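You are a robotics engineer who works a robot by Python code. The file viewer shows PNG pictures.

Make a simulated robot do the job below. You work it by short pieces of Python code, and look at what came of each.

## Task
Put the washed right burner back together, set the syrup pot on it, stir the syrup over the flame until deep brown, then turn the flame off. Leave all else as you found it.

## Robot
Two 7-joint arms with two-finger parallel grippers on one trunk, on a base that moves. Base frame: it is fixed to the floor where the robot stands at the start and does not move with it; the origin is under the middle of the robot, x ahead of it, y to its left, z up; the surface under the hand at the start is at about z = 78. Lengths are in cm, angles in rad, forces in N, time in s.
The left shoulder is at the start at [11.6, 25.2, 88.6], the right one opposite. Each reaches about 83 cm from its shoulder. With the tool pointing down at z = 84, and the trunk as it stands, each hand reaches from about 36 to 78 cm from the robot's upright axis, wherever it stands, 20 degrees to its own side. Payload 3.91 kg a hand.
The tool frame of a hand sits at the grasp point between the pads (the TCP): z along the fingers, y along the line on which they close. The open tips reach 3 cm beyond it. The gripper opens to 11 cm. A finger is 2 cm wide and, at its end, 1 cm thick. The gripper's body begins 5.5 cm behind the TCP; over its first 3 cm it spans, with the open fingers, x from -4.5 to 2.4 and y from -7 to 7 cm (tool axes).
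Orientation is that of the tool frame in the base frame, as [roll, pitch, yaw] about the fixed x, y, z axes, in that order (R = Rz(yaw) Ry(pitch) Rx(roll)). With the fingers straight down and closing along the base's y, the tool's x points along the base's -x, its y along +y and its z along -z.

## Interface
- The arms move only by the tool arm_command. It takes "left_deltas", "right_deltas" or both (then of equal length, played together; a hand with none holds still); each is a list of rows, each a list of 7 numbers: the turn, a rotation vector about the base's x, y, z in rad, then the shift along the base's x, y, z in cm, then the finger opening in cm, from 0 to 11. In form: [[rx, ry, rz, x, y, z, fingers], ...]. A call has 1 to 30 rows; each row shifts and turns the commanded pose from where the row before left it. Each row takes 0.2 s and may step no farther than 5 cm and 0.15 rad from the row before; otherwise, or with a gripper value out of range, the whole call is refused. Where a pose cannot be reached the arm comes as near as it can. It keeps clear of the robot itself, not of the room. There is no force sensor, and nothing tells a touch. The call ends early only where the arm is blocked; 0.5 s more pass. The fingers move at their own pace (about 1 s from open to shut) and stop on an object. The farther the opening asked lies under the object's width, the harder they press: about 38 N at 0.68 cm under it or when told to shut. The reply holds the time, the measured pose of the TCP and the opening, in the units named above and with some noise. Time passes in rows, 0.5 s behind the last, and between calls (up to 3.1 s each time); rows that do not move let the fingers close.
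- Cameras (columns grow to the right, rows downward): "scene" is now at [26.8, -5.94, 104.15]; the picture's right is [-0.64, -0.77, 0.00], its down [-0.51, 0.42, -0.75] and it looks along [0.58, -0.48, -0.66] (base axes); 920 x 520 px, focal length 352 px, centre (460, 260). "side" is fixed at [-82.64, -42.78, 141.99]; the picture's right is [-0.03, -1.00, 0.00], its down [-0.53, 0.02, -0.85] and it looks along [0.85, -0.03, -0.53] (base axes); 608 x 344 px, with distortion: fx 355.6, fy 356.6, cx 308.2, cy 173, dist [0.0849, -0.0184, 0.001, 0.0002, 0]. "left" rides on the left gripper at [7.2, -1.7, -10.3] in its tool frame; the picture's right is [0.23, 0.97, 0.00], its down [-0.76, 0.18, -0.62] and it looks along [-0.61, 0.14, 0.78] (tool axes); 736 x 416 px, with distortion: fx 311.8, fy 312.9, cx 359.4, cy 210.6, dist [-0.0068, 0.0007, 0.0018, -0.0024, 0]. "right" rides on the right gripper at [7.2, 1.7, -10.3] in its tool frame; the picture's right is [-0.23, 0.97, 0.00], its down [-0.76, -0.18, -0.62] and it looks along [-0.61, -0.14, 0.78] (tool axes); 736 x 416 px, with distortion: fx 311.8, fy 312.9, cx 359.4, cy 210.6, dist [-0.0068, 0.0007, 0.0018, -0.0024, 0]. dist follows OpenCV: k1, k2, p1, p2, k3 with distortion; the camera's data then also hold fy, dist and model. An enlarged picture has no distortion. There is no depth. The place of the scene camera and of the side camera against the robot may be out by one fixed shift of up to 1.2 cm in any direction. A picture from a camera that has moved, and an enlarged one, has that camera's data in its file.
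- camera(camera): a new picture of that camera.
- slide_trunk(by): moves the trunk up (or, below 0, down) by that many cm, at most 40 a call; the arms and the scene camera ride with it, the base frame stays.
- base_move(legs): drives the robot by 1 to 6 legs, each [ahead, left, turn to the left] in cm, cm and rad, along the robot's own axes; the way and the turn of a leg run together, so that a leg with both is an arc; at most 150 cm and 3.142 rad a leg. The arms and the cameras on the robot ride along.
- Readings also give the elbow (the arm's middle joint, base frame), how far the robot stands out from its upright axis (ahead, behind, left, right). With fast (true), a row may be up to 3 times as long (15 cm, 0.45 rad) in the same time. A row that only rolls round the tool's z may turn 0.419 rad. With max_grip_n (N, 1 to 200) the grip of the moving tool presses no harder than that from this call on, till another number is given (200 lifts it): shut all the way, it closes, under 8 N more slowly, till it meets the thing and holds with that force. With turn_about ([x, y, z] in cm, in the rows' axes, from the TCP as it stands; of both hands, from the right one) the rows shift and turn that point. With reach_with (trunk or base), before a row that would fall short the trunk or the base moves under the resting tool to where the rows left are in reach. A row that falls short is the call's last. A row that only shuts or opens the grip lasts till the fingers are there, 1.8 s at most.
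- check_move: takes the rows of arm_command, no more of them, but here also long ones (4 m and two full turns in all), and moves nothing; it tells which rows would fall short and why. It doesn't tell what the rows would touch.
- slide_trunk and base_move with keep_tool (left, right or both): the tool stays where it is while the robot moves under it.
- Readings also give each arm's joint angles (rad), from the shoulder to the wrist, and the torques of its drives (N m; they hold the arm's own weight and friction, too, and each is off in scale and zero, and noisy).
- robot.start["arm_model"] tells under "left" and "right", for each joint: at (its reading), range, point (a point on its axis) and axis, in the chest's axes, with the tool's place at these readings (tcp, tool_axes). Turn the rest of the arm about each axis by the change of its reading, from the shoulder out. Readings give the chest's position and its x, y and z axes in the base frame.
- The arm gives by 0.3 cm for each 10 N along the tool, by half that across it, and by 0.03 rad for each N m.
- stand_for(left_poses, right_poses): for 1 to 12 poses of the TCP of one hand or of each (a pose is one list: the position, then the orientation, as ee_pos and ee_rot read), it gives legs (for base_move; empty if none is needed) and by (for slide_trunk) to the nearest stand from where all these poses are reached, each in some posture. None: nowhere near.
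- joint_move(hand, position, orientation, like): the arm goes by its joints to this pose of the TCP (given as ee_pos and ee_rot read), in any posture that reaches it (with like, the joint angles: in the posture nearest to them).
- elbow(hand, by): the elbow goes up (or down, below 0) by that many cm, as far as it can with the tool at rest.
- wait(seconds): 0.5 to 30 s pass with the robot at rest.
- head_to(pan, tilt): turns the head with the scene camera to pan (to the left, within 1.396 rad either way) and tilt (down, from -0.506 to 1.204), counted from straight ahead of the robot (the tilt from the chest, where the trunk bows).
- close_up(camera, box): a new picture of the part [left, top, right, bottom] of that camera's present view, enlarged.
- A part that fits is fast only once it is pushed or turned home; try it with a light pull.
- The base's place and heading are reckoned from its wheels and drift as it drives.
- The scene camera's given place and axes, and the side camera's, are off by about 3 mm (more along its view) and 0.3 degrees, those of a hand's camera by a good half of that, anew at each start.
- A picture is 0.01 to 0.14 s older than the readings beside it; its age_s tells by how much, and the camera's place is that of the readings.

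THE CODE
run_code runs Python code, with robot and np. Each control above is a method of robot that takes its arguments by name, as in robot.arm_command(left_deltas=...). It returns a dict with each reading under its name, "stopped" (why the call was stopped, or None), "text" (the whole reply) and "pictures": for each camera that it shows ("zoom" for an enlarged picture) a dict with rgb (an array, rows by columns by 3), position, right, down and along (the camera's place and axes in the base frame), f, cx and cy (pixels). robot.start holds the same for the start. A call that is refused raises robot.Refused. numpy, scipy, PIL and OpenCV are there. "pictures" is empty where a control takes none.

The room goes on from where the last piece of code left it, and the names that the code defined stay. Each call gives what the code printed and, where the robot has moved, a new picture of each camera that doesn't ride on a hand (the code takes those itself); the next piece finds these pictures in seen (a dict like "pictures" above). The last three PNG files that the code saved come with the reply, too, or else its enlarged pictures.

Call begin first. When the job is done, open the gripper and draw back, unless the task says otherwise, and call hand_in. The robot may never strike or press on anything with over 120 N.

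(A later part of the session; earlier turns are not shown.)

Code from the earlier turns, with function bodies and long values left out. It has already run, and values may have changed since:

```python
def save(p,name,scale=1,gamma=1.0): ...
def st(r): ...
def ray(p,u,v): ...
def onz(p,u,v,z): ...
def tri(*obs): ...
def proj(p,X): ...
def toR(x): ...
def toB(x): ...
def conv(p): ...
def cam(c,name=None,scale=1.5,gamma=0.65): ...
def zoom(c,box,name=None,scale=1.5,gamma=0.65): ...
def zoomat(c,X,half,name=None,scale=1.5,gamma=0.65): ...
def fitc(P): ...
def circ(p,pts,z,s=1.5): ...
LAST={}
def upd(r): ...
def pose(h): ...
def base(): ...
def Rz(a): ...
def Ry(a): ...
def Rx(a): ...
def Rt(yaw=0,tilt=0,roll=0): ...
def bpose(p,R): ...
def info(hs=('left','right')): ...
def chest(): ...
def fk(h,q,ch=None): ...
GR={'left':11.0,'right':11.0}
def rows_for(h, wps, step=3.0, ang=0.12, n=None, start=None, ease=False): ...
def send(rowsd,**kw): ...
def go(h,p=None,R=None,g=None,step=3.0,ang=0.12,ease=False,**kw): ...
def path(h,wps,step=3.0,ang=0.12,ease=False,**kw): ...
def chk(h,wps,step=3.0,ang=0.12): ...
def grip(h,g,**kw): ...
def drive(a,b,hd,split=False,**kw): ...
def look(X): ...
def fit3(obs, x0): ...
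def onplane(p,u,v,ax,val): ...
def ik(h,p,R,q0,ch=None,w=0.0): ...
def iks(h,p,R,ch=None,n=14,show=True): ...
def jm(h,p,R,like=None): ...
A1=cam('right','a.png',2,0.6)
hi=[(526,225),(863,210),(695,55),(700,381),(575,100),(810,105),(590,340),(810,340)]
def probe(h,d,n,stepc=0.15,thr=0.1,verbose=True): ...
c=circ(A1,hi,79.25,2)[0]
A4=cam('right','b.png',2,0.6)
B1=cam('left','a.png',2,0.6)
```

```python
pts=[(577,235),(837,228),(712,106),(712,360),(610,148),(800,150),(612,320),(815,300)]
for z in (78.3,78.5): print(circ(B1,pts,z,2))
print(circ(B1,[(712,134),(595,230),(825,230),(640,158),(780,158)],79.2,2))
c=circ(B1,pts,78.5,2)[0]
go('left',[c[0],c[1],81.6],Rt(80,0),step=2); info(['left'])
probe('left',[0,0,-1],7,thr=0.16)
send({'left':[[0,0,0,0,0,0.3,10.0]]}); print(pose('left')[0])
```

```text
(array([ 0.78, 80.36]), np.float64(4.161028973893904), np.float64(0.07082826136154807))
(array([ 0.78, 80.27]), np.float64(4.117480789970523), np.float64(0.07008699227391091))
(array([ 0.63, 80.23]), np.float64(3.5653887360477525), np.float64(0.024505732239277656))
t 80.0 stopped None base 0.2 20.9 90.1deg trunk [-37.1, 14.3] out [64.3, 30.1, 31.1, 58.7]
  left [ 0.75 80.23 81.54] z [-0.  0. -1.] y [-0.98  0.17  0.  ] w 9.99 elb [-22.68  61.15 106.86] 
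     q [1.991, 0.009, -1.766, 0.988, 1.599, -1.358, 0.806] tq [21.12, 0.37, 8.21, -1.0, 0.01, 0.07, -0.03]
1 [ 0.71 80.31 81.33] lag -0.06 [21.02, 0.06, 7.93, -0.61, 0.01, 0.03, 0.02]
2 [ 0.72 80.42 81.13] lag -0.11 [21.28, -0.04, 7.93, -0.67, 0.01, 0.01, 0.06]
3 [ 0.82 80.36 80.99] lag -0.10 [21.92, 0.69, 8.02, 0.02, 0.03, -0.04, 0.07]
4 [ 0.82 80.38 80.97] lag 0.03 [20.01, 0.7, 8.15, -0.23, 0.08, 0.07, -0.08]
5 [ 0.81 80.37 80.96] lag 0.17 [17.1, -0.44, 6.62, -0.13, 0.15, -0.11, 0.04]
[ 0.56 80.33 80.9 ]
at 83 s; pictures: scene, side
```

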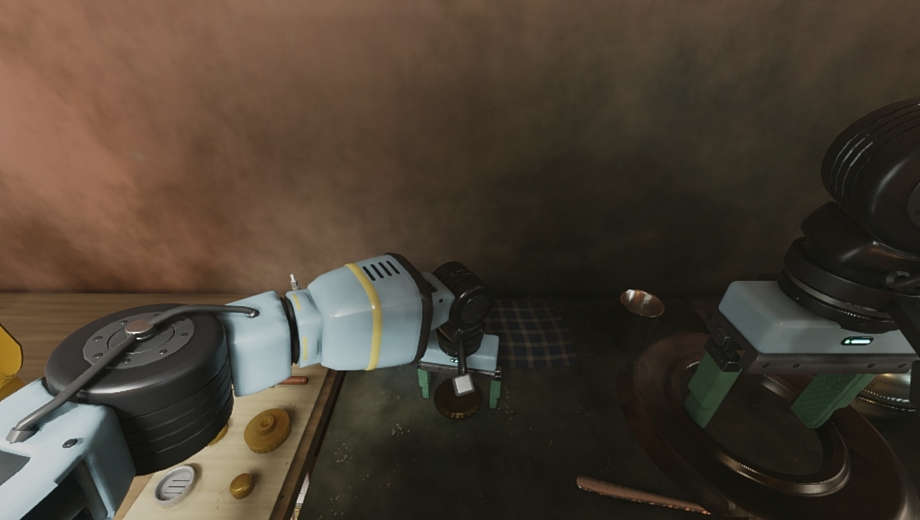

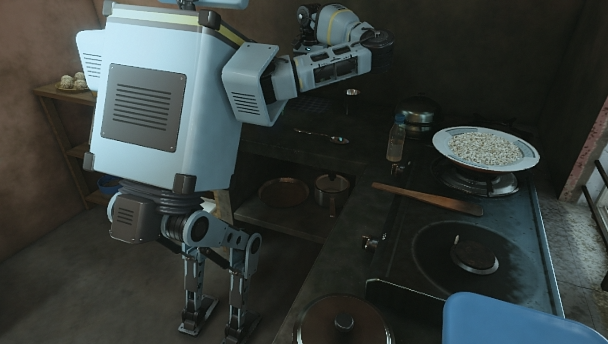

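```python
send({'left':[[0,0,0,0,0,0.12,10.0]]}); print(pose('left')[0])
grip('left',8.8); grip('left',7.3); upd(robot.wait(seconds=0.5)); info(['left'])
B2=cam('left','a.png',2,0.6)
go('left',pose('left')[0]+[0,0,4],None,step=1); info(['left'])
B3=cam('left','b.png',2,0.6)
zoomat('scene',pose('left')[0]-[0,0,3],75,'c.png',gamma=0.55);
```

```text
[ 0.86 80.35 81.07]
t 85.2 stopped None base 0.2 20.9 90.1deg trunk [-37.1, 14.3] out [64.3, 30.1, 31.0, 58.7]
  left [ 0.7  80.48 81.15] z [-0.  0. -1.] y [-0.98  0.17  0.  ] w 7.87 elb [-22.36  61.   106.63] 
     q [1.983, 0.007, -1.765, 0.983, 1.592, -1.356, 0.806] tq [21.52, 0.34, 8.2, -0.33, 0.1, 0.03, 0.03]
t 86.4 stopped None base 0.2 20.9 90.1deg trunk [-37.1, 14.3] out [64.3, 30.1, 31.1, 58.7]
  left [ 0.77 80.29 85.11] z [-0.  0. -1.] y [-0.98  0.17  0.  ] w 7.87 elb [-23.27  61.48 109.24] 
     q [2.054, 0.024, -1.751, 1.028, 1.637, -1.403, 0.824] tq [21.86, 0.41, 8.88, -0.61, 0.13, -0.1, 0.02]
at 86 s; pictures: scene, side, a.png, b.png, c.png
```

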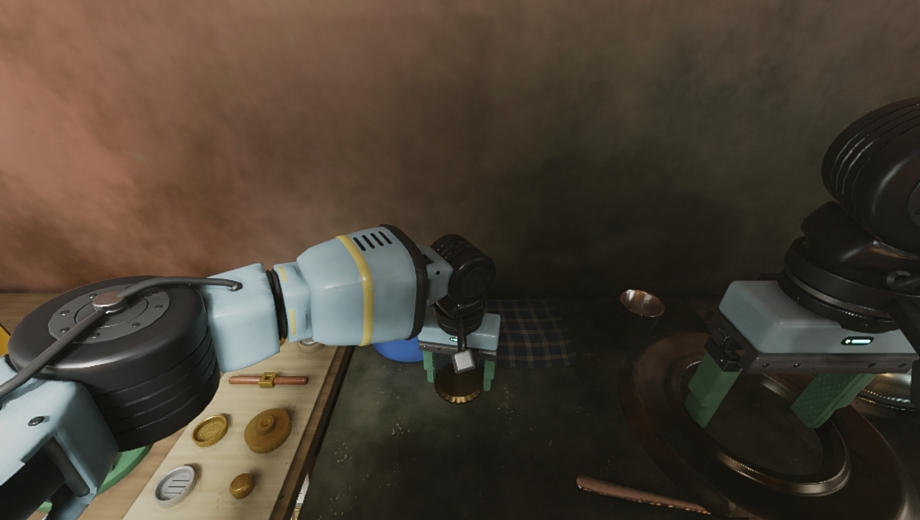

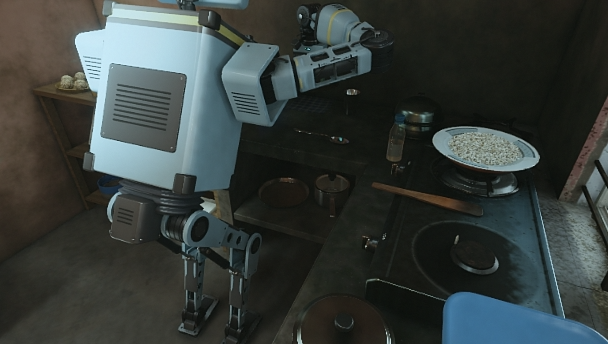

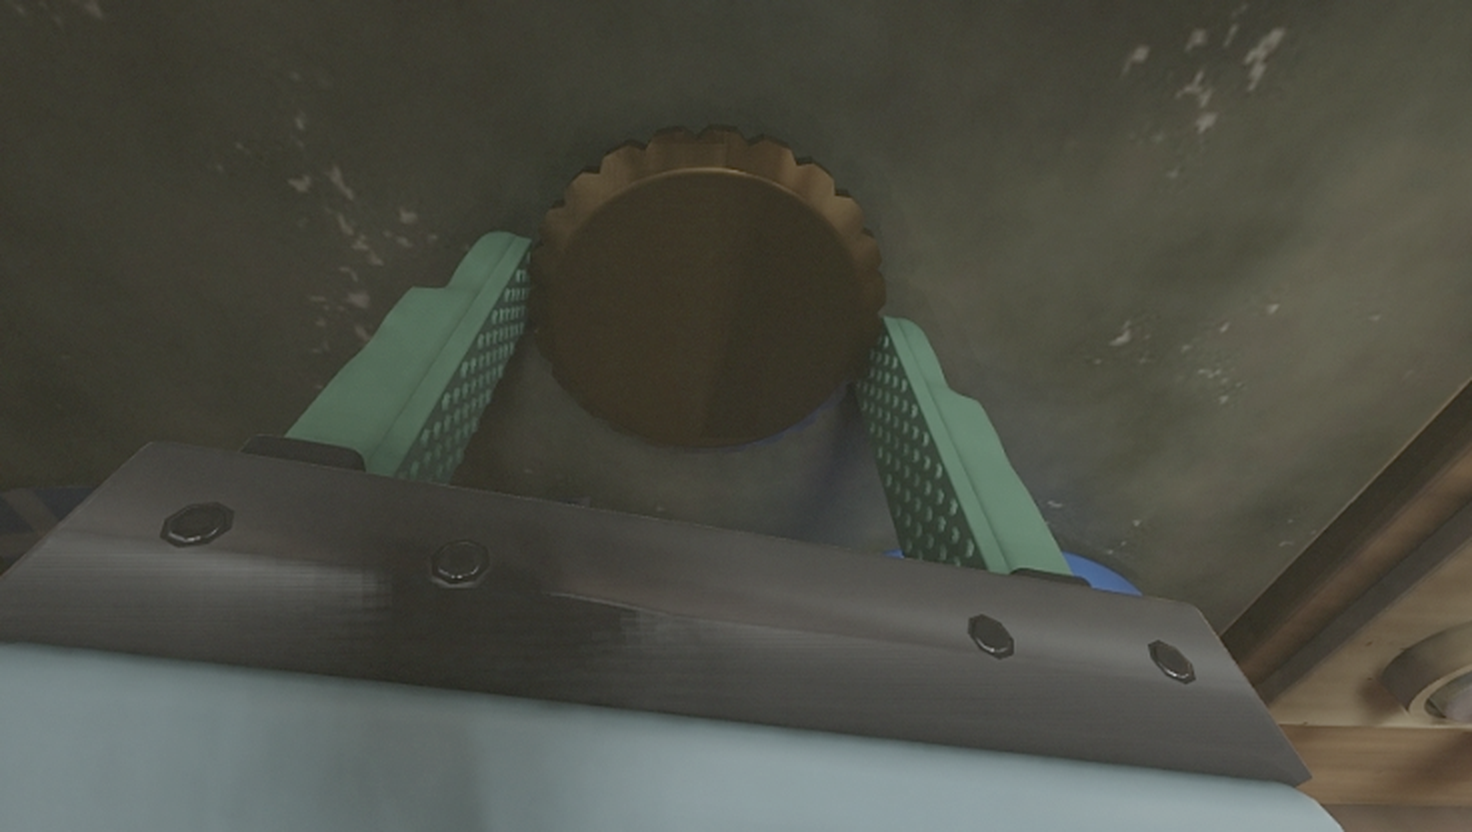

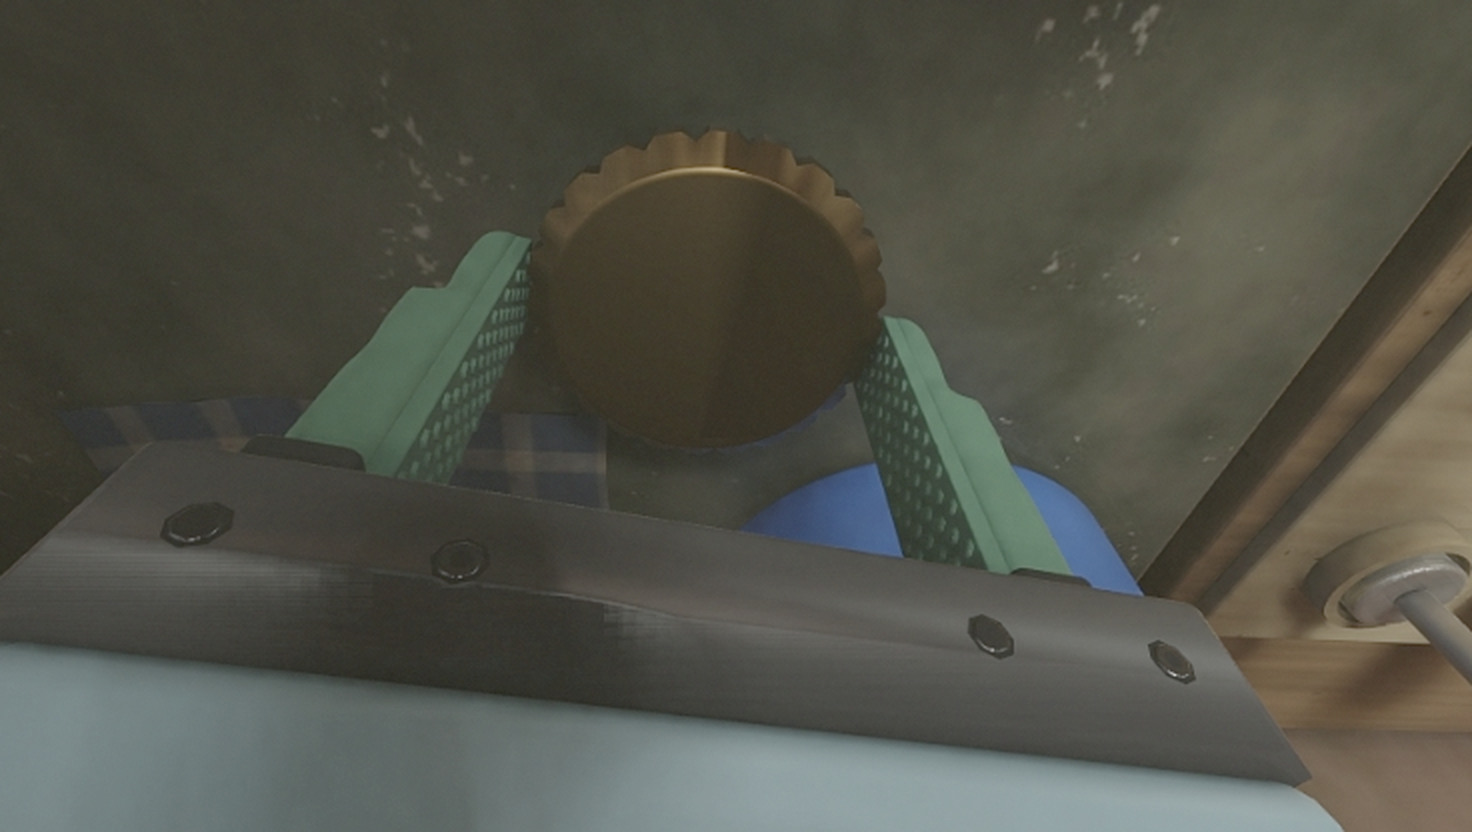

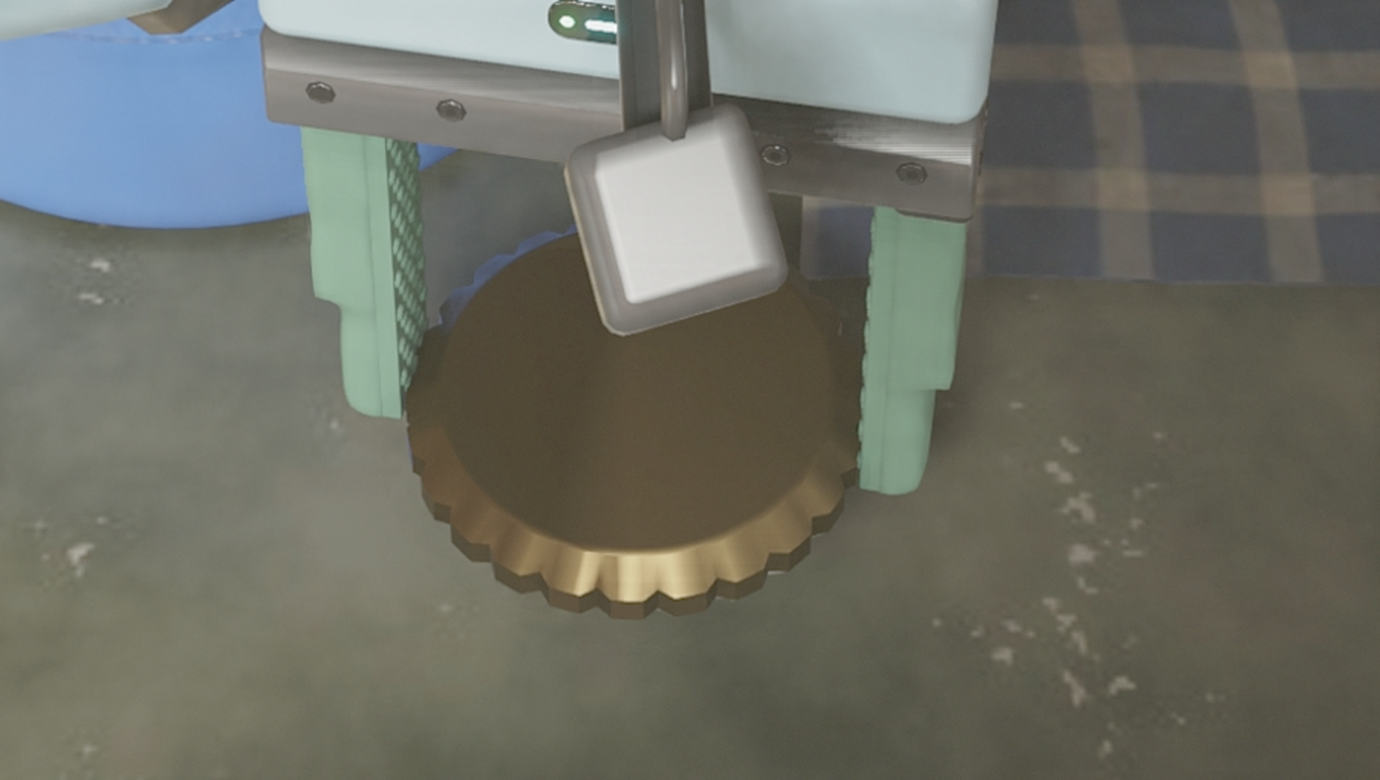

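```python
pL,RL=pose('left')
c,r_,e=circ(B3,[(712,169),(553,285),(863,290),(700,446),(600,208),(820,212),(600,405),(800,405)],pL[2]-3.15+1.2,2); print(c,r_,e)
capoff=RL.T@(np.r_[c,pL[2]]-pL); print('cap off',capoff)
# tray from A4 (taken at [0.24,62.66,84.19])
c,r_,e=circ(A4,[(720,90),(700,507),(560,148),(880,140),(600,476),(850,472),(490,270)],84.19-3.33+1.1,2); print(c,r_,e)
trayoff=Rt(90,0).T@(np.r_[c,84.19]-np.array([0.24,62.66,84.19])); print('tray off',trayoff)
go('left',[0.7,76,100],None,step=2.5,ease=True)
rl,_=rows_for('left',[([-22,64,109],Rt(90,0))],ease=True); rr,_=rows_for('right',[([24,64,109],Rt(90,0))],ease=True)
send({'left':rl,'right':rr}); info()
```

```text
[ 0.9  80.05] 3.4542288886745447 0.23158669934662424
cap off [ 0.21 -0.17 -0.  ]
[ 0.3  62.92] 5.389269676463818 0.05816156234697978
tray off [-0.26 -0.06  0.  ]
t 92.0 stopped None base 0.2 20.9 90.1deg trunk [-36.6, 14.8] out [47.9, 30.2, 54.9, 56.3]
  left [-22.07  64.08 108.94] z [ 0. -0. -1.] y [-1.  0. -0.] w 7.27 elb [-48.19  49.62 120.09] 
     q [2.513, 0.857, -1.522, 1.976, 1.979, -1.791, 1.168] tq [14.17, -1.79, 8.91, -2.65, 0.08, -0.04, 0.01]
  right [ 23.99  63.99 109.03] z [-0.  0. -1.] y [-1. -0.  0.] w 8.69 elb [ 50.12  48.87 119.31] 
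     q [2.508, 0.911, -1.51, 1.988, -1.171, 1.813, -2.004] tq [14.53, -3.27, 7.74, -3.12, 0.0, 0.17, -0.07]
at 92 s; pictures: scene, side
```

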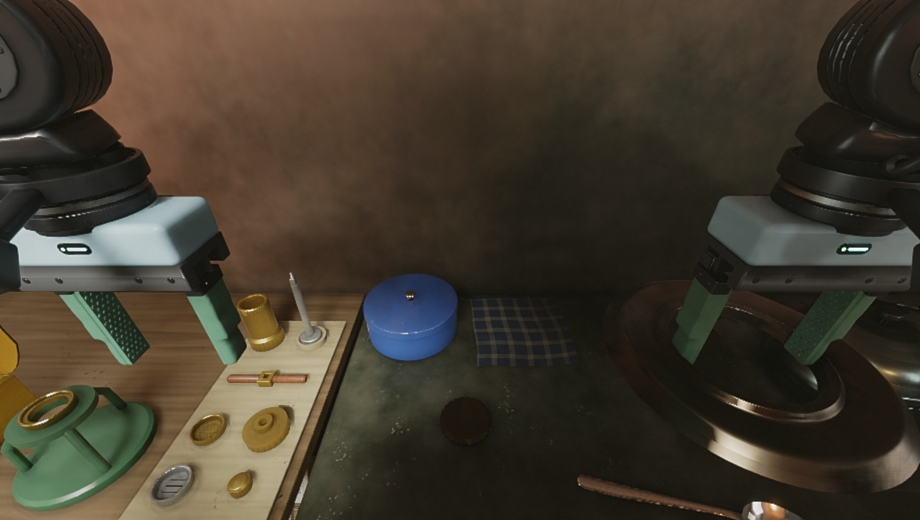

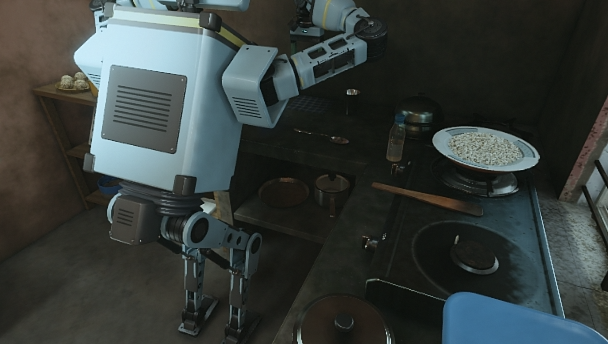

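```python
drive(0,7,0); info()
drive(26,7,0); info()
look([84,7,86])
C1=cam('scene')
C2=zoomat('scene',[84.3,7.1,87],90,'a.png')
A5=cam('right','b.png',1.5,0.6); B4=cam('left','c.png',1.5,0.6)
```

```text
t 108.7 stopped None base -0.2 7.2 1.6deg trunk [-36.5, 14.9] out [47.9, 30.2, 54.8, 56.4]
  left [ 42.43  30.25 109.  ] z [-0. -0. -1.] y [-0.02  1.   -0.  ] w 7.27 elb [ 27.86  55.85 120.06] 
     q [2.513, 0.853, -1.522, 1.974, 1.979, -1.792, 1.168] tq [14.61, -0.55, 8.84, -2.46, 0.03, 0.01, 0.02]
  right [ 43.35 -15.86 109.1 ] z [ 0.01  0.   -1.  ] y [-0.03  1.    0.  ] w 8.69 elb [ 29.45 -42.13 119.56] 
     q [2.508, 0.911, -1.51, 1.99, -1.171, 1.812, -2.004] tq [14.76, -3.84, 7.72, -3.35, 0.05, 0.15, -0.06]
t 118.6 stopped None base 26.3 7.3 -0.2deg trunk [-36.5, 14.9] out [47.9, 30.3, 54.8, 56.4]
  left [ 69.51  28.84 108.93] z [ 0. -0. -1.] y [ 0.01  1.   -0.  ] w 7.27 elb [ 55.36  55.25 120.14] 
     q [2.512, 0.855, -1.522, 1.974, 1.979, -1.791, 1.168] tq [14.49, -1.28, 8.64, -2.46, 0.04, -0.07, 0.08]
  right [ 69.25 -17.17 109.09] z [ 0.  0. -1.] y [0. 1. 0.] w 8.69 elb [ 54.23 -42.49 119.17] 
     q [2.508, 0.911, -1.51, 1.988, -1.171, 1.813, -2.004] tq [14.66, -2.9, 7.77, -3.26, 0.0, 0.12, -0.1]
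at 120 s; pictures: scene, side, a.png, b.png, c.png
```

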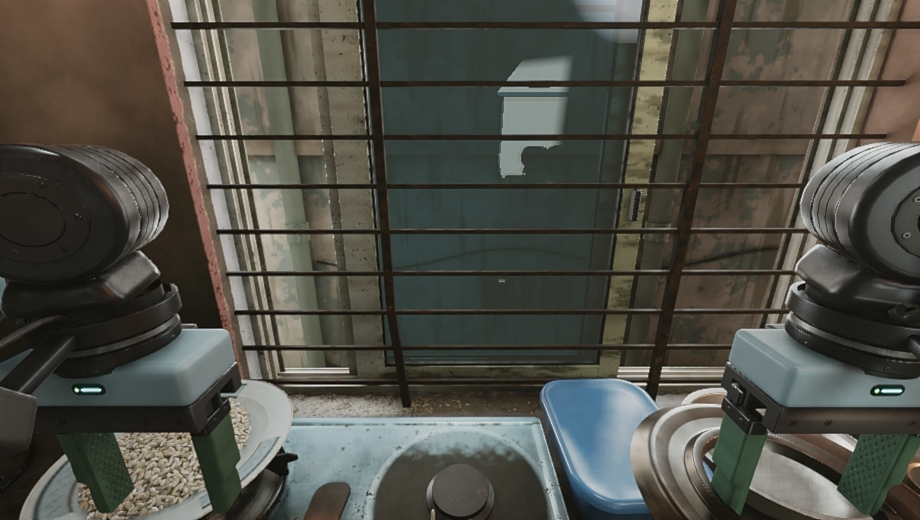

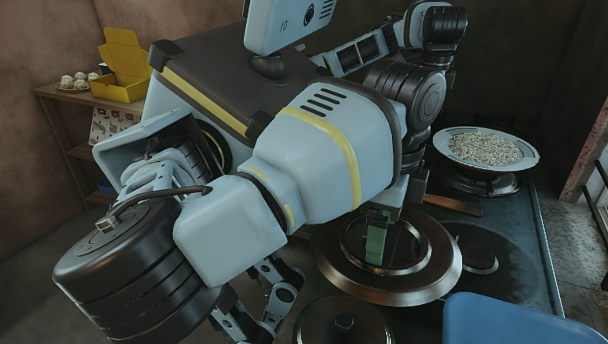

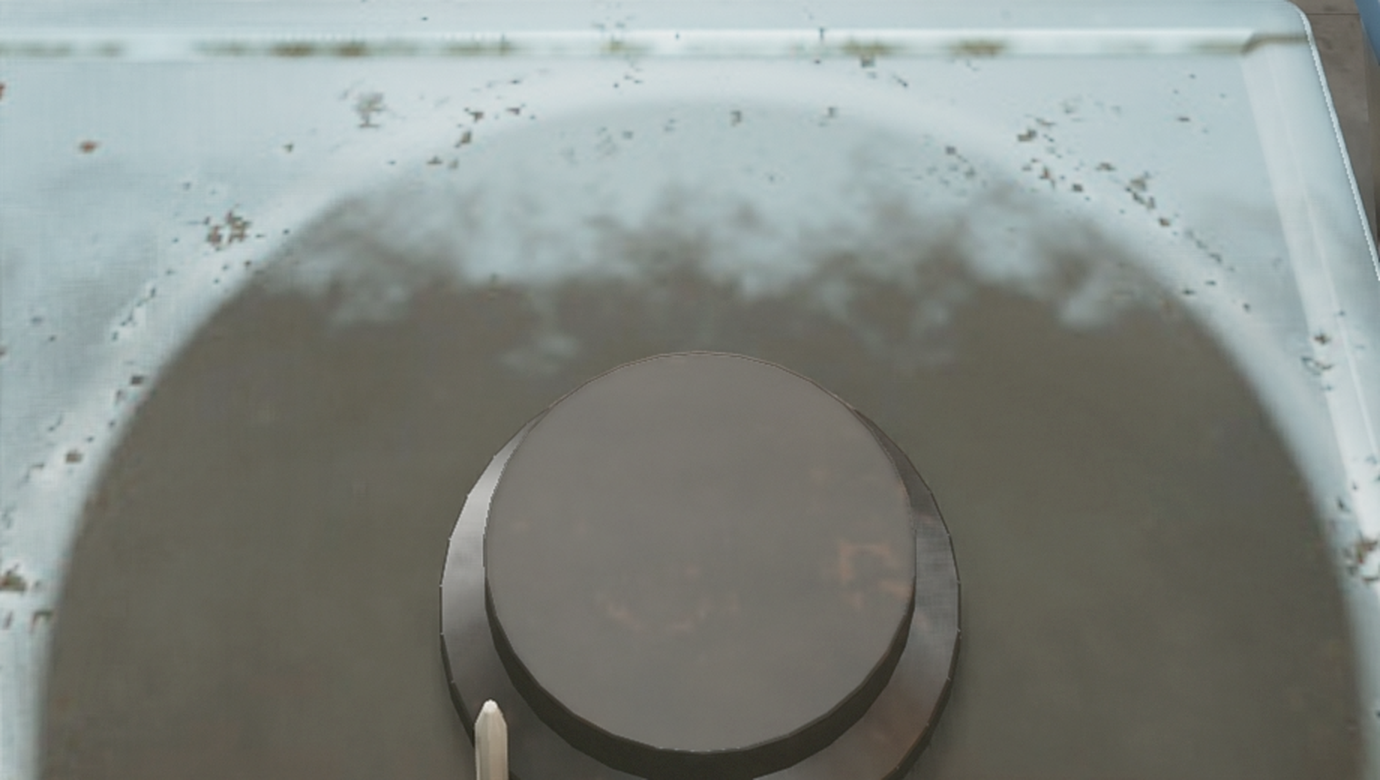

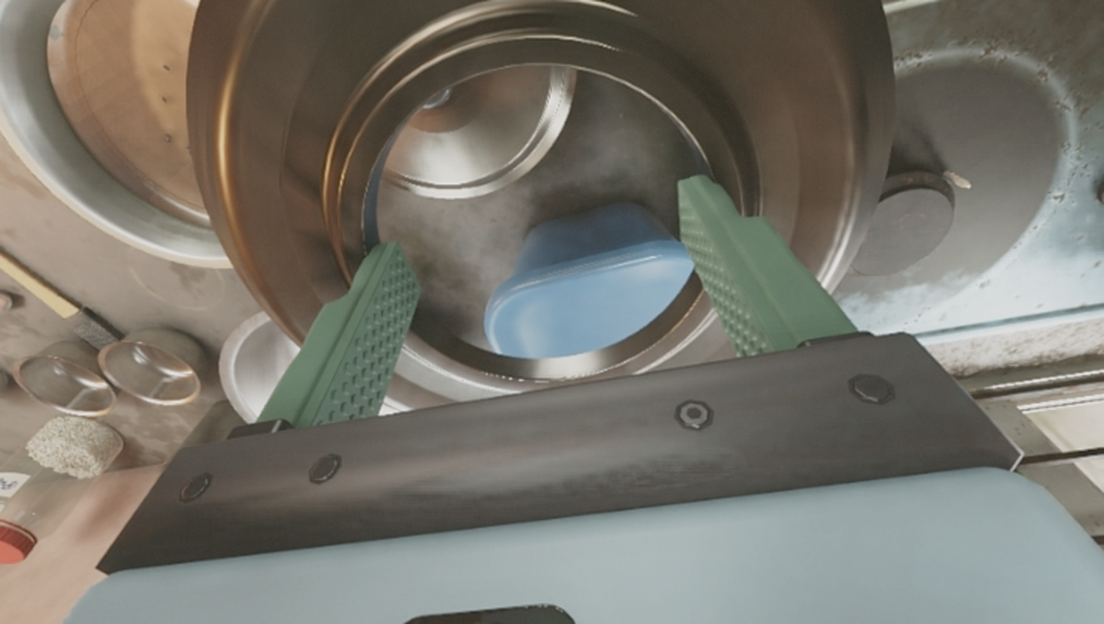

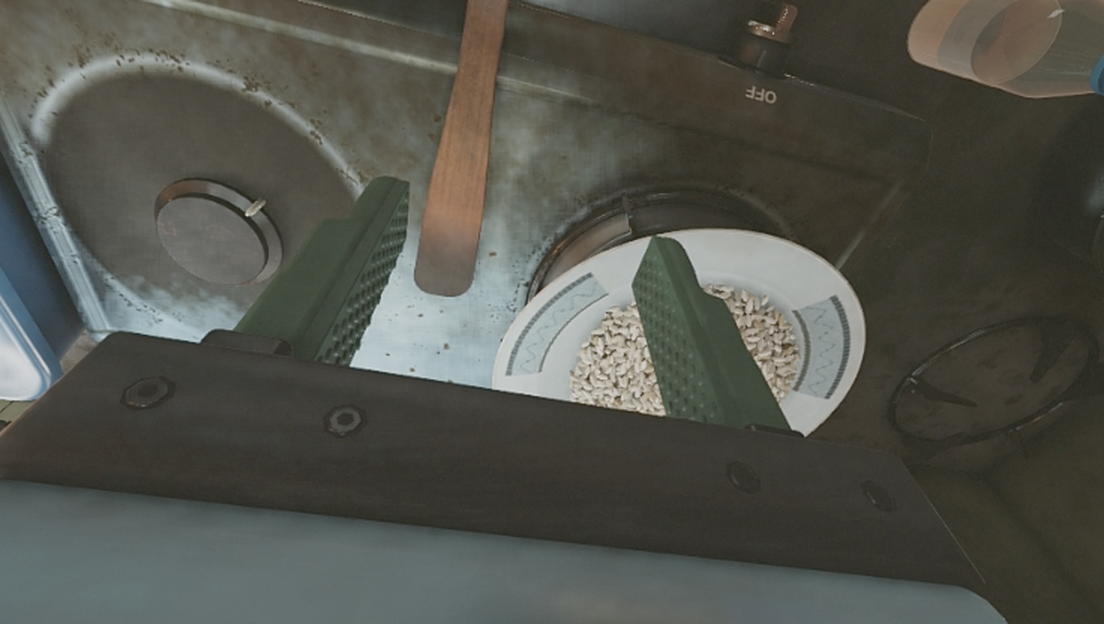

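```python
print(circ(C2,[(484,545),(916,550),(700,351),(700,751),(550,410),(855,410),(545,690),(850,695)],87.5))
print('pin',tri((C2,490/1.5,702/1.5),(A5,969/1.5,186/1.5),(B4,247/1.5,214/1.5)))
print('pin base',tri((A5,945/1.5,175/1.5),(B4,263/1.5,200/1.5)))
print(fit3([(C2,[(484,545),(916,550),(700,351),(700,751),(550,410),(855,410),(545,690),(850,695)],1.5),(B4,[(157,222),(200,195),(250,225),(267,260),(235,284),(185,268)],1.5)],[84,7,87.5,3.75]))
go('right',[84.3,7.1,104],Rt(0,0),step=3,ease=True); go('right',[84.3,7.1,95],None,step=2.5,ease=True); info(['right'])
A6=cam('right','a.png',2,0.7)
```

```text
(array([84.97,  7.05]), np.float64(3.767208482731375), np.float64(0.030761174435391503))
pin (array([81.34, 10.34, 88.86]), [0.29, 0.14, 0.15])
pin base (array([81.55, 10.29, 86.58]), [0.08, 0.08])
(array([84.6 ,  7.02, 88.28,  3.76]), 0.37)
t 125.0 stopped None base 26.3 7.3 -0.2deg trunk [-36.5, 14.9] out [62.8, 30.2, 54.9, 32.3]
  right [84.29  6.97 95.08] z [ 0. -0. -1.] y [ 0.  1. -0.] w 8.69 elb [ 66.59 -18.17 113.98] 
     q [2.213, 0.096, -1.653, 1.166, -1.431, 1.555, -2.075] tq [21.86, 0.78, 7.75, -1.7, 0.03, 0.14, -0.11]
at 125 s; pictures: scene, side, a.png
```

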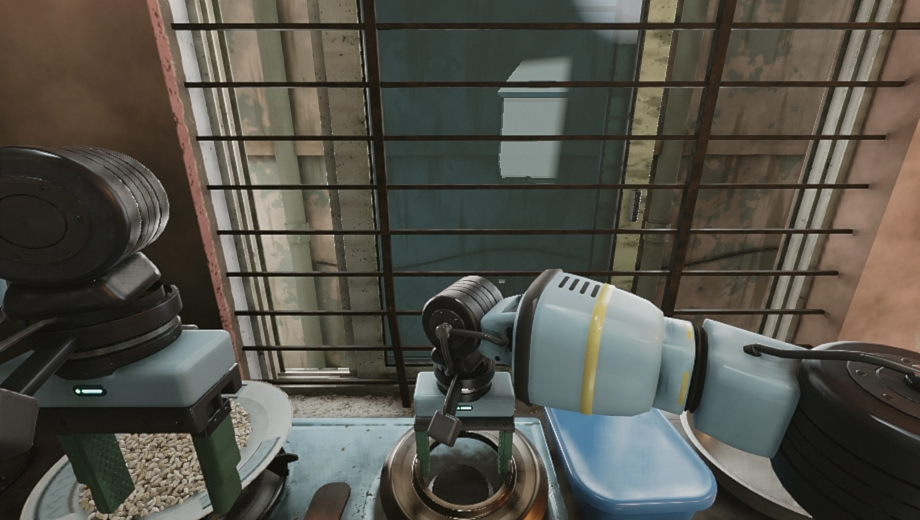

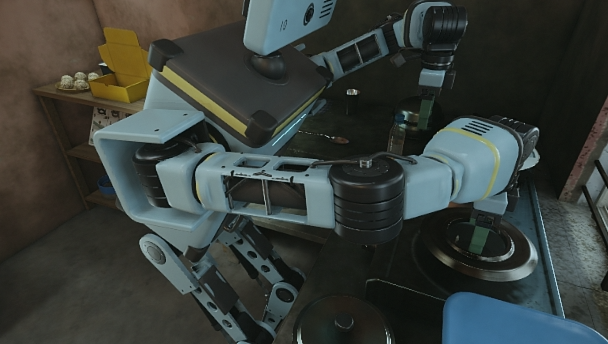

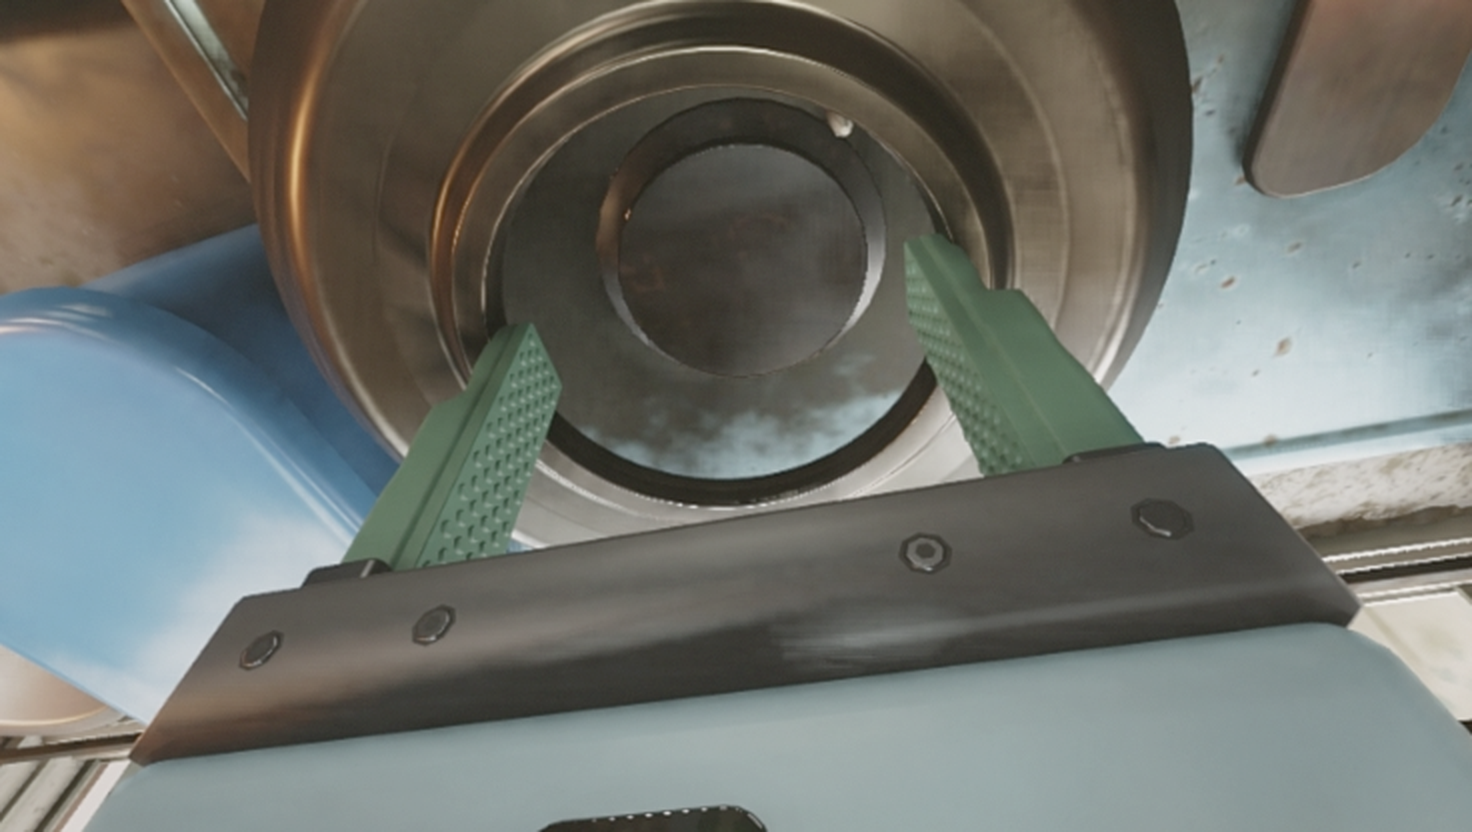

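```python
bt=[(620,255),(868,255),(742,144),(742,376),(655,177),(830,177),(655,340),(832,340)]
for z in (87.5,88,88.3,88.6): print(z,circ(A6,bt,z,2))
print(fit3([(C2,[(484,545),(916,550),(700,351),(700,751),(550,410),(855,410),(545,690),(850,695)],1.5),(A6,bt,2)],[84,7,87.5,3.75]))
print('pin',tri((A6,845/2,130/2),(A5,969/1.5,186/1.5),(B4,247/1.5,214/1.5),(C2,490/1.5,702/1.5)))
p,R=pose('right')
hp=[(720,86),(700,506),(560,144),(880,135),(600,476),(850,470),(485,270)]
for dz in (-2.0,-2.2,-2.4): c,r_,e=circ(A6,hp,p[2]+dz,2); print(dz,c-p[:2],r_,e)
```

```text
87.5 (array([85.53,  7.54]), np.float64(3.766406111617135), np.float64(0.0659991092100114))
88 (array([85.3 ,  7.58]), np.float64(3.659829820965119), np.float64(0.06413156226108363))
88.3 (array([85.15,  7.6 ]), np.float64(3.5958840465749797), np.float64(0.06301103409084563))
88.6 (array([85.01,  7.61]), np.float64(3.5319382721825967), np.float64(0.061890505922597594))
(array([86.18,  7.25, 86.05,  3.99]), 0.3)
pin (array([81.48, 10.49, 88.81]), [0.44, 0.09, 0.25, 0.36])
-2.0 [0.16 0.11] 5.24337371252044 0.055555018995036676
-2.2 [0.28 0.08] 5.33011273175167 0.056474043296151244
-2.4 [0.4  0.05] 5.4168517509826275 0.05739306759700025
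at 125 s; pictures: none, as the robot has not moved
```

```python
print('pin',tri((A6,845/2,130/2),(A5,969/1.5,186/1.5),(B4,247/1.5,214/1.5)))
print(fit3([(B4,[(157,222),(200,195),(250,225),(267,260),(235,284),(185,268)],1.5),(A6,bt,2),(A5,[(954,212),(925,189),(890,195),(935,252),(880,275)],1.5)],[84,7,87.5,3.75]))
go('right',[84.9,7.5,92.8],None,step=1); info(['right'])
A7=cam('right'); A7z=zoom('right',[230,30,500,270],'a.png',2,0.7)
sdz=zoom('side',[410,200,550,300],'b.png',2,0.6)
```

```text
pin (array([81.54, 10.5 , 88.96]), [0.36, 0.16, 0.24])
(array([85.08,  7.26, 88.2 ,  3.69]), 0.43)
t 126.1 stopped None base 26.3 7.3 -0.2deg trunk [-36.5, 14.9] out [63.5, 30.2, 54.9, 31.6]
  right [84.88  7.51 92.8 ] z [ 0. -0. -1.] y [ 0.  1. -0.] w 8.69 elb [ 66.94 -17.48 113.07] 
     q [2.176, 0.068, -1.669, 1.117, -1.456, 1.525, -2.096] tq [22.65, 0.29, 7.91, -1.53, -0.02, 0.1, -0.07]
at 126 s; pictures: scene, side, a.png, b.png
```

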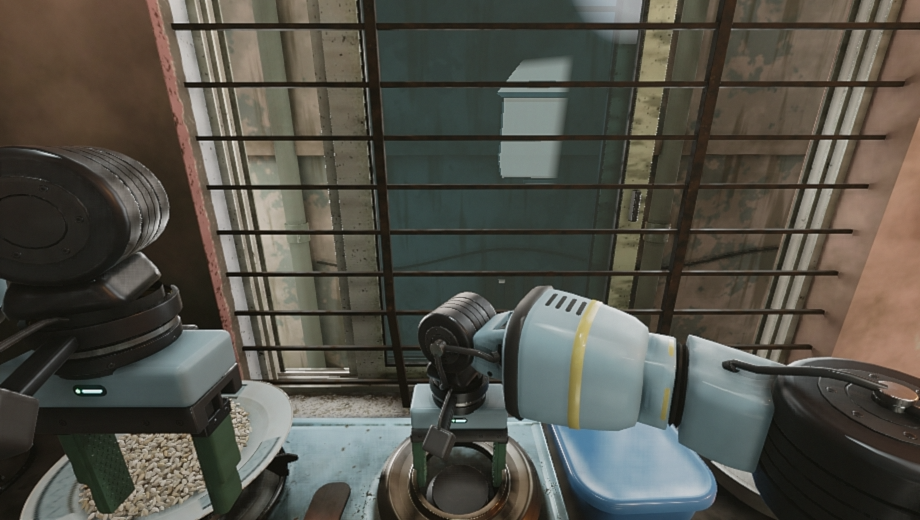

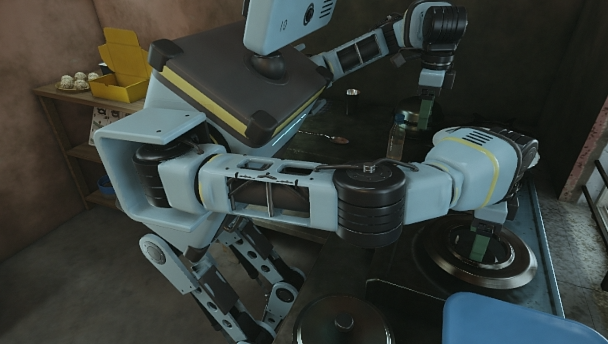

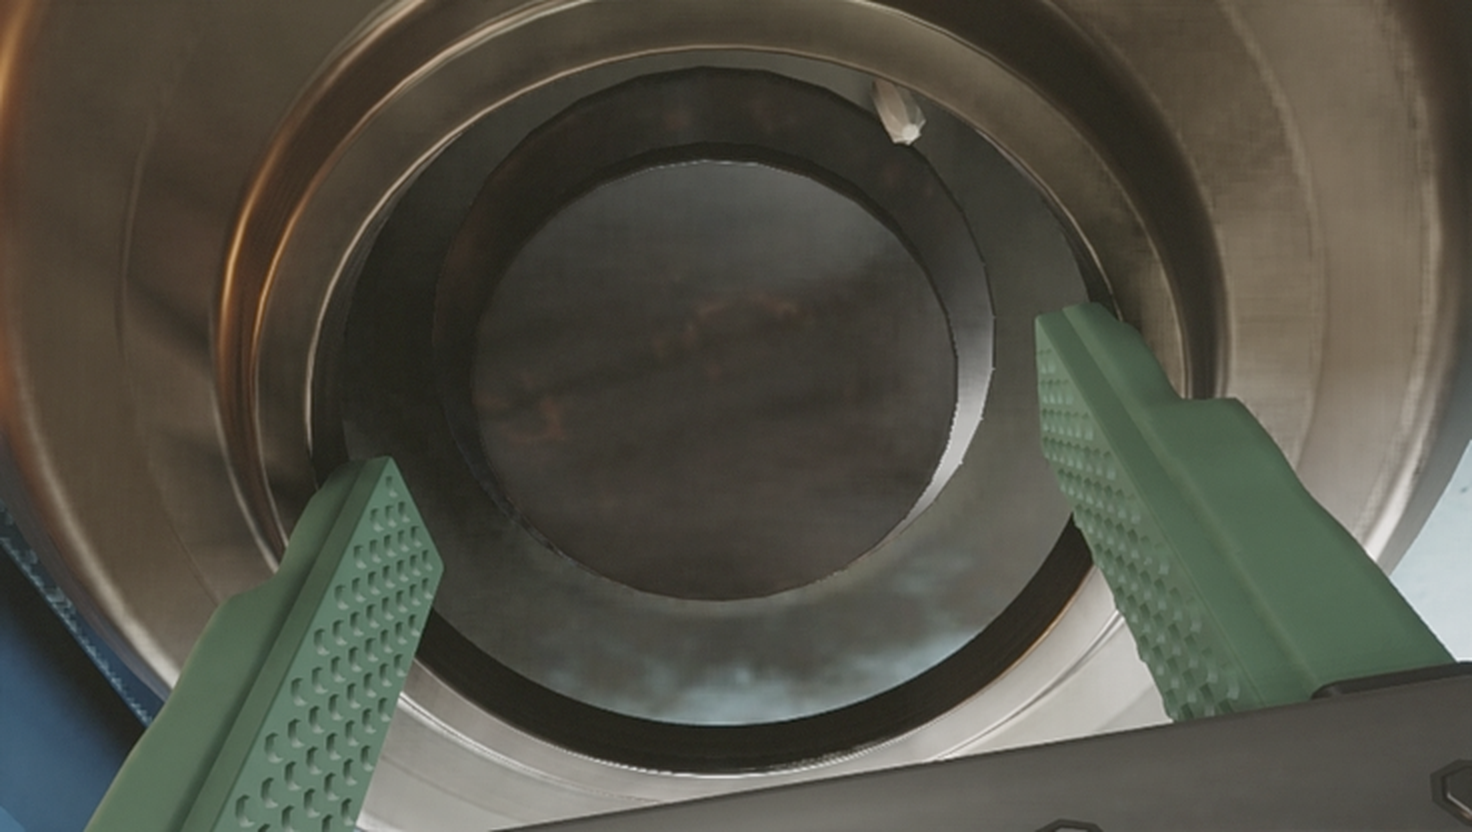

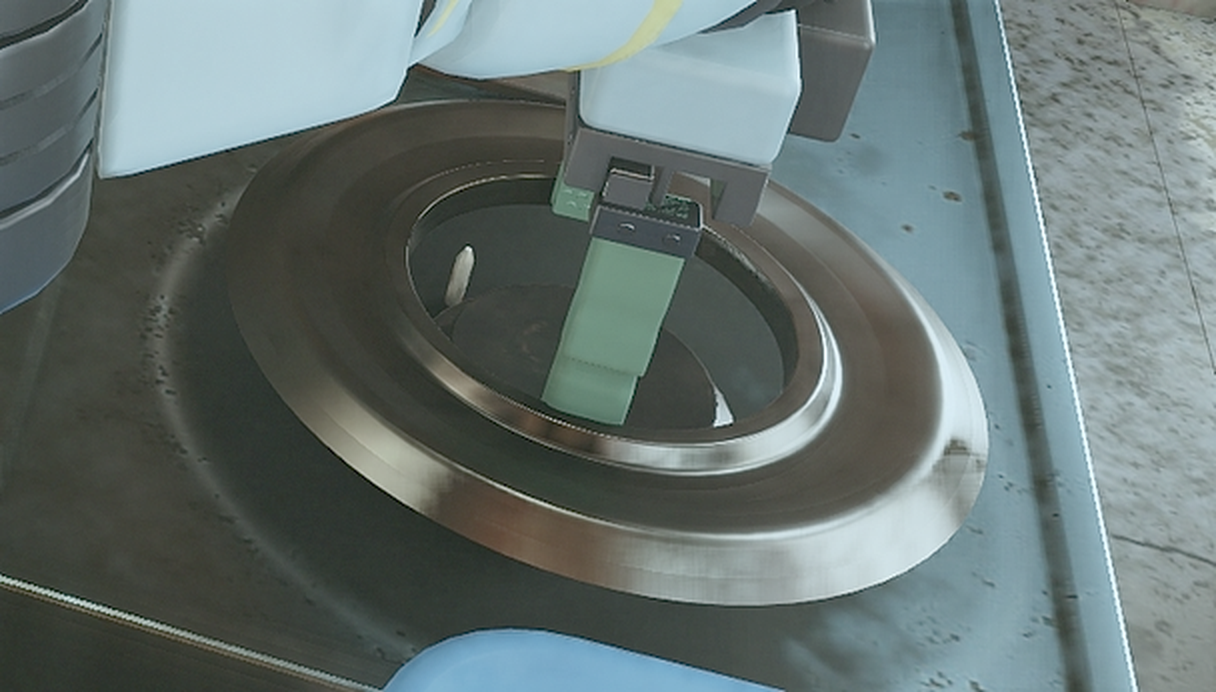

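```python
bz=[(472,380),(958,375),(715,160),(720,601),(560,200),(880,215),(545,540),(890,535)]
for z in (87.5,88,88.3): print(z,circ(A7z,bz,z,2))
print(fit3([(A7z,bz,2),(A6,bt,2),(A5,[(954,212),(925,189),(890,195),(935,252),(880,275)],1.5)],[84,7,87.5,3.75]))
print('pin',tri((A7z,911/2,132/2),(A6,845/2,130/2),(A5,969/1.5,186/1.5)), onz(A7z,911/2,132/2,88.8))
p,R=pose('right')
print('hole top',circ(A7z,[(720,50),(720,776),(311,420),(400,195),(1030,175),(450,690),(1030,670)],p[2]-2.2,2))
go('right',[84.85,7.6,91.4],None,step=0.7); info(['right'])
A8z=zoom('right',[230,30,500,270],'a.png',2,0.7)
```

```text
87.5 (array([85.51,  7.25]), np.float64(3.826042904539627), np.float64(0.06728678080726747))
88 (array([85.25,  7.31]), np.float64(3.7023028364757837), np.float64(0.06511062360146891))
88.3 (array([85.1 ,  7.34]), np.float64(3.628058795636716), np.float64(0.06380492927889003))
(array([85.43,  7.41, 87.64,  3.77]), 0.2)
pin (array([81.85, 10.79, 88.37]), [0.12, 0.11, 0.03]) [81.73 10.62 88.8 ]
hole top (array([85.3 ,  7.47]), np.float64(5.427853069121216), np.float64(0.10073288358792176))
t 127.0 stopped None base 26.3 7.3 -0.2deg trunk [-36.5, 14.9] out [63.4, 30.3, 54.9, 31.6]
  right [84.85  7.56 91.41] z [ 0. -0. -1.] y [ 0.  1. -0.] w 8.69 elb [ 66.79 -17.5  112.4 ] 
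     q [2.182, 0.066, -1.71, 1.124, -1.435, 1.487, -2.093] tq [21.18, 0.37, 7.94, -1.5, -0.11, 0.1, -0.1]
at 127 s; pictures: scene, side, a.png
```

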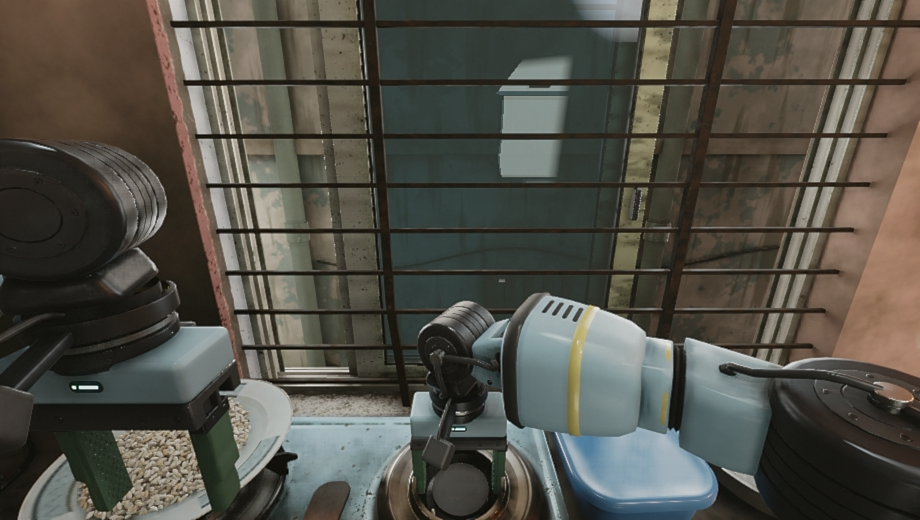

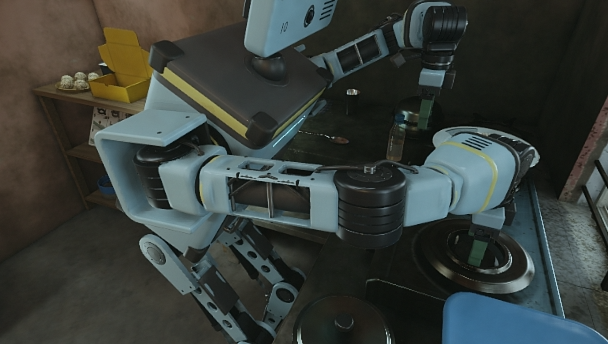

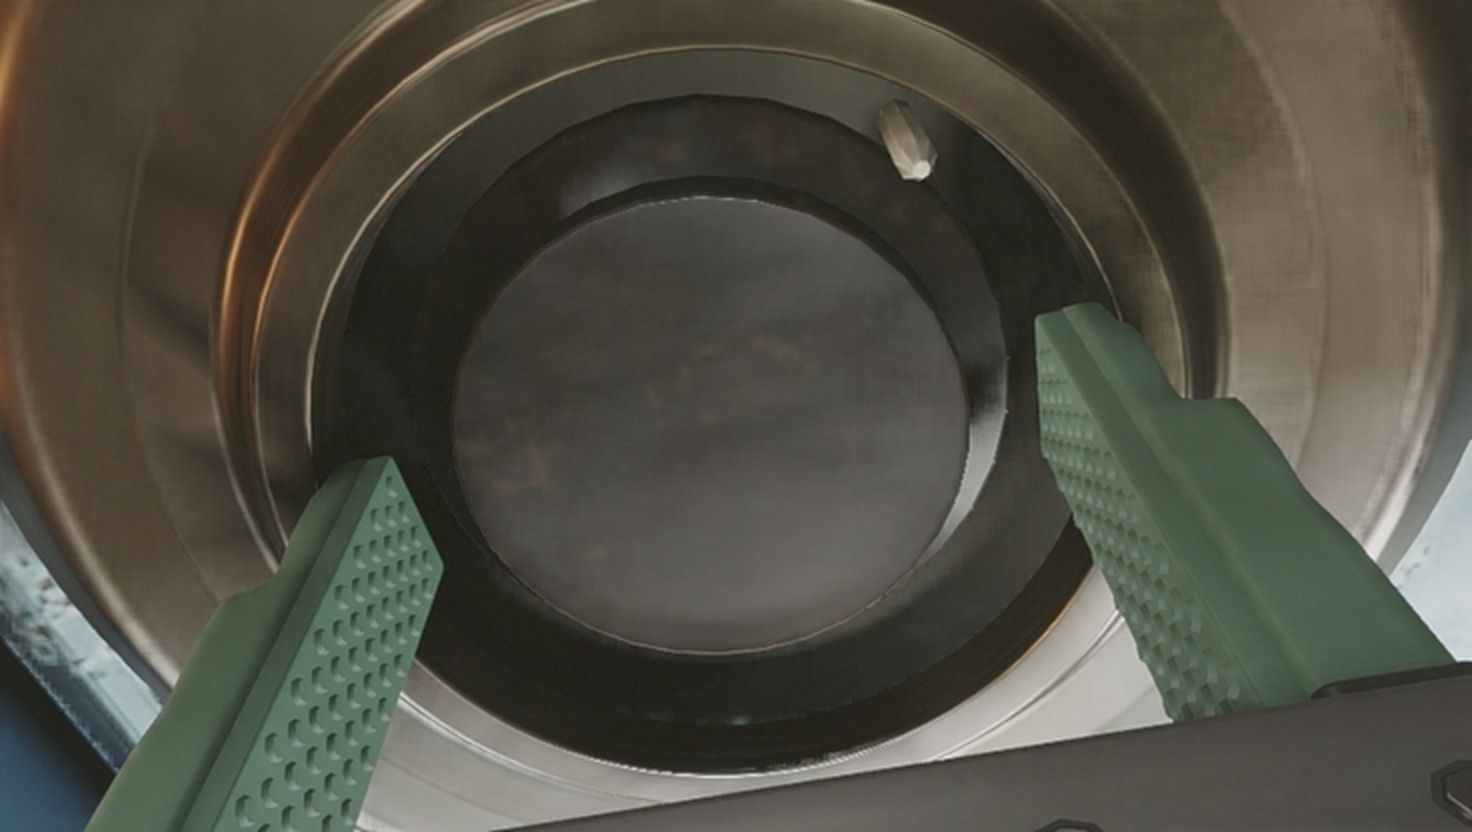

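```python
go('right',[84.95,7.42,90.5],None,step=0.5); info(['right'])
probe('right',[0,0,-1],10,stepc=0.2,thr=0.2)
A9z=zoom('right',[230,30,500,270],'a.png',2,0.7)
sdz=zoom('side',[400,200,560,310],'b.png',2,0.6)
```

```text
t 127.8 stopped None base 26.3 7.3 -0.2deg trunk [-36.5, 14.9] out [63.5, 30.3, 54.9, 31.6]
  right [84.96  7.44 90.4 ] z [ 0. -0. -1.] y [ 0.  1. -0.] w 8.69 elb [ 67.02 -17.36 111.8 ] 
     q [2.168, 0.066, -1.716, 1.121, -1.445, 1.475, -2.096] tq [21.1, -0.61, 7.7, -1.87, -0.09, 0.06, -0.08]
1 [84.88  7.46 90.25] lag 0.05 [21.39, -0.53, 7.53, -1.66, -0.03, 0.1, -0.05]
2 [84.97  7.53 90.21] lag 0.21 [21.6, -0.41, 7.7, -2.04, -0.01, 0.08, -0.07]
at 129 s; pictures: scene, side, a.png, b.png
```

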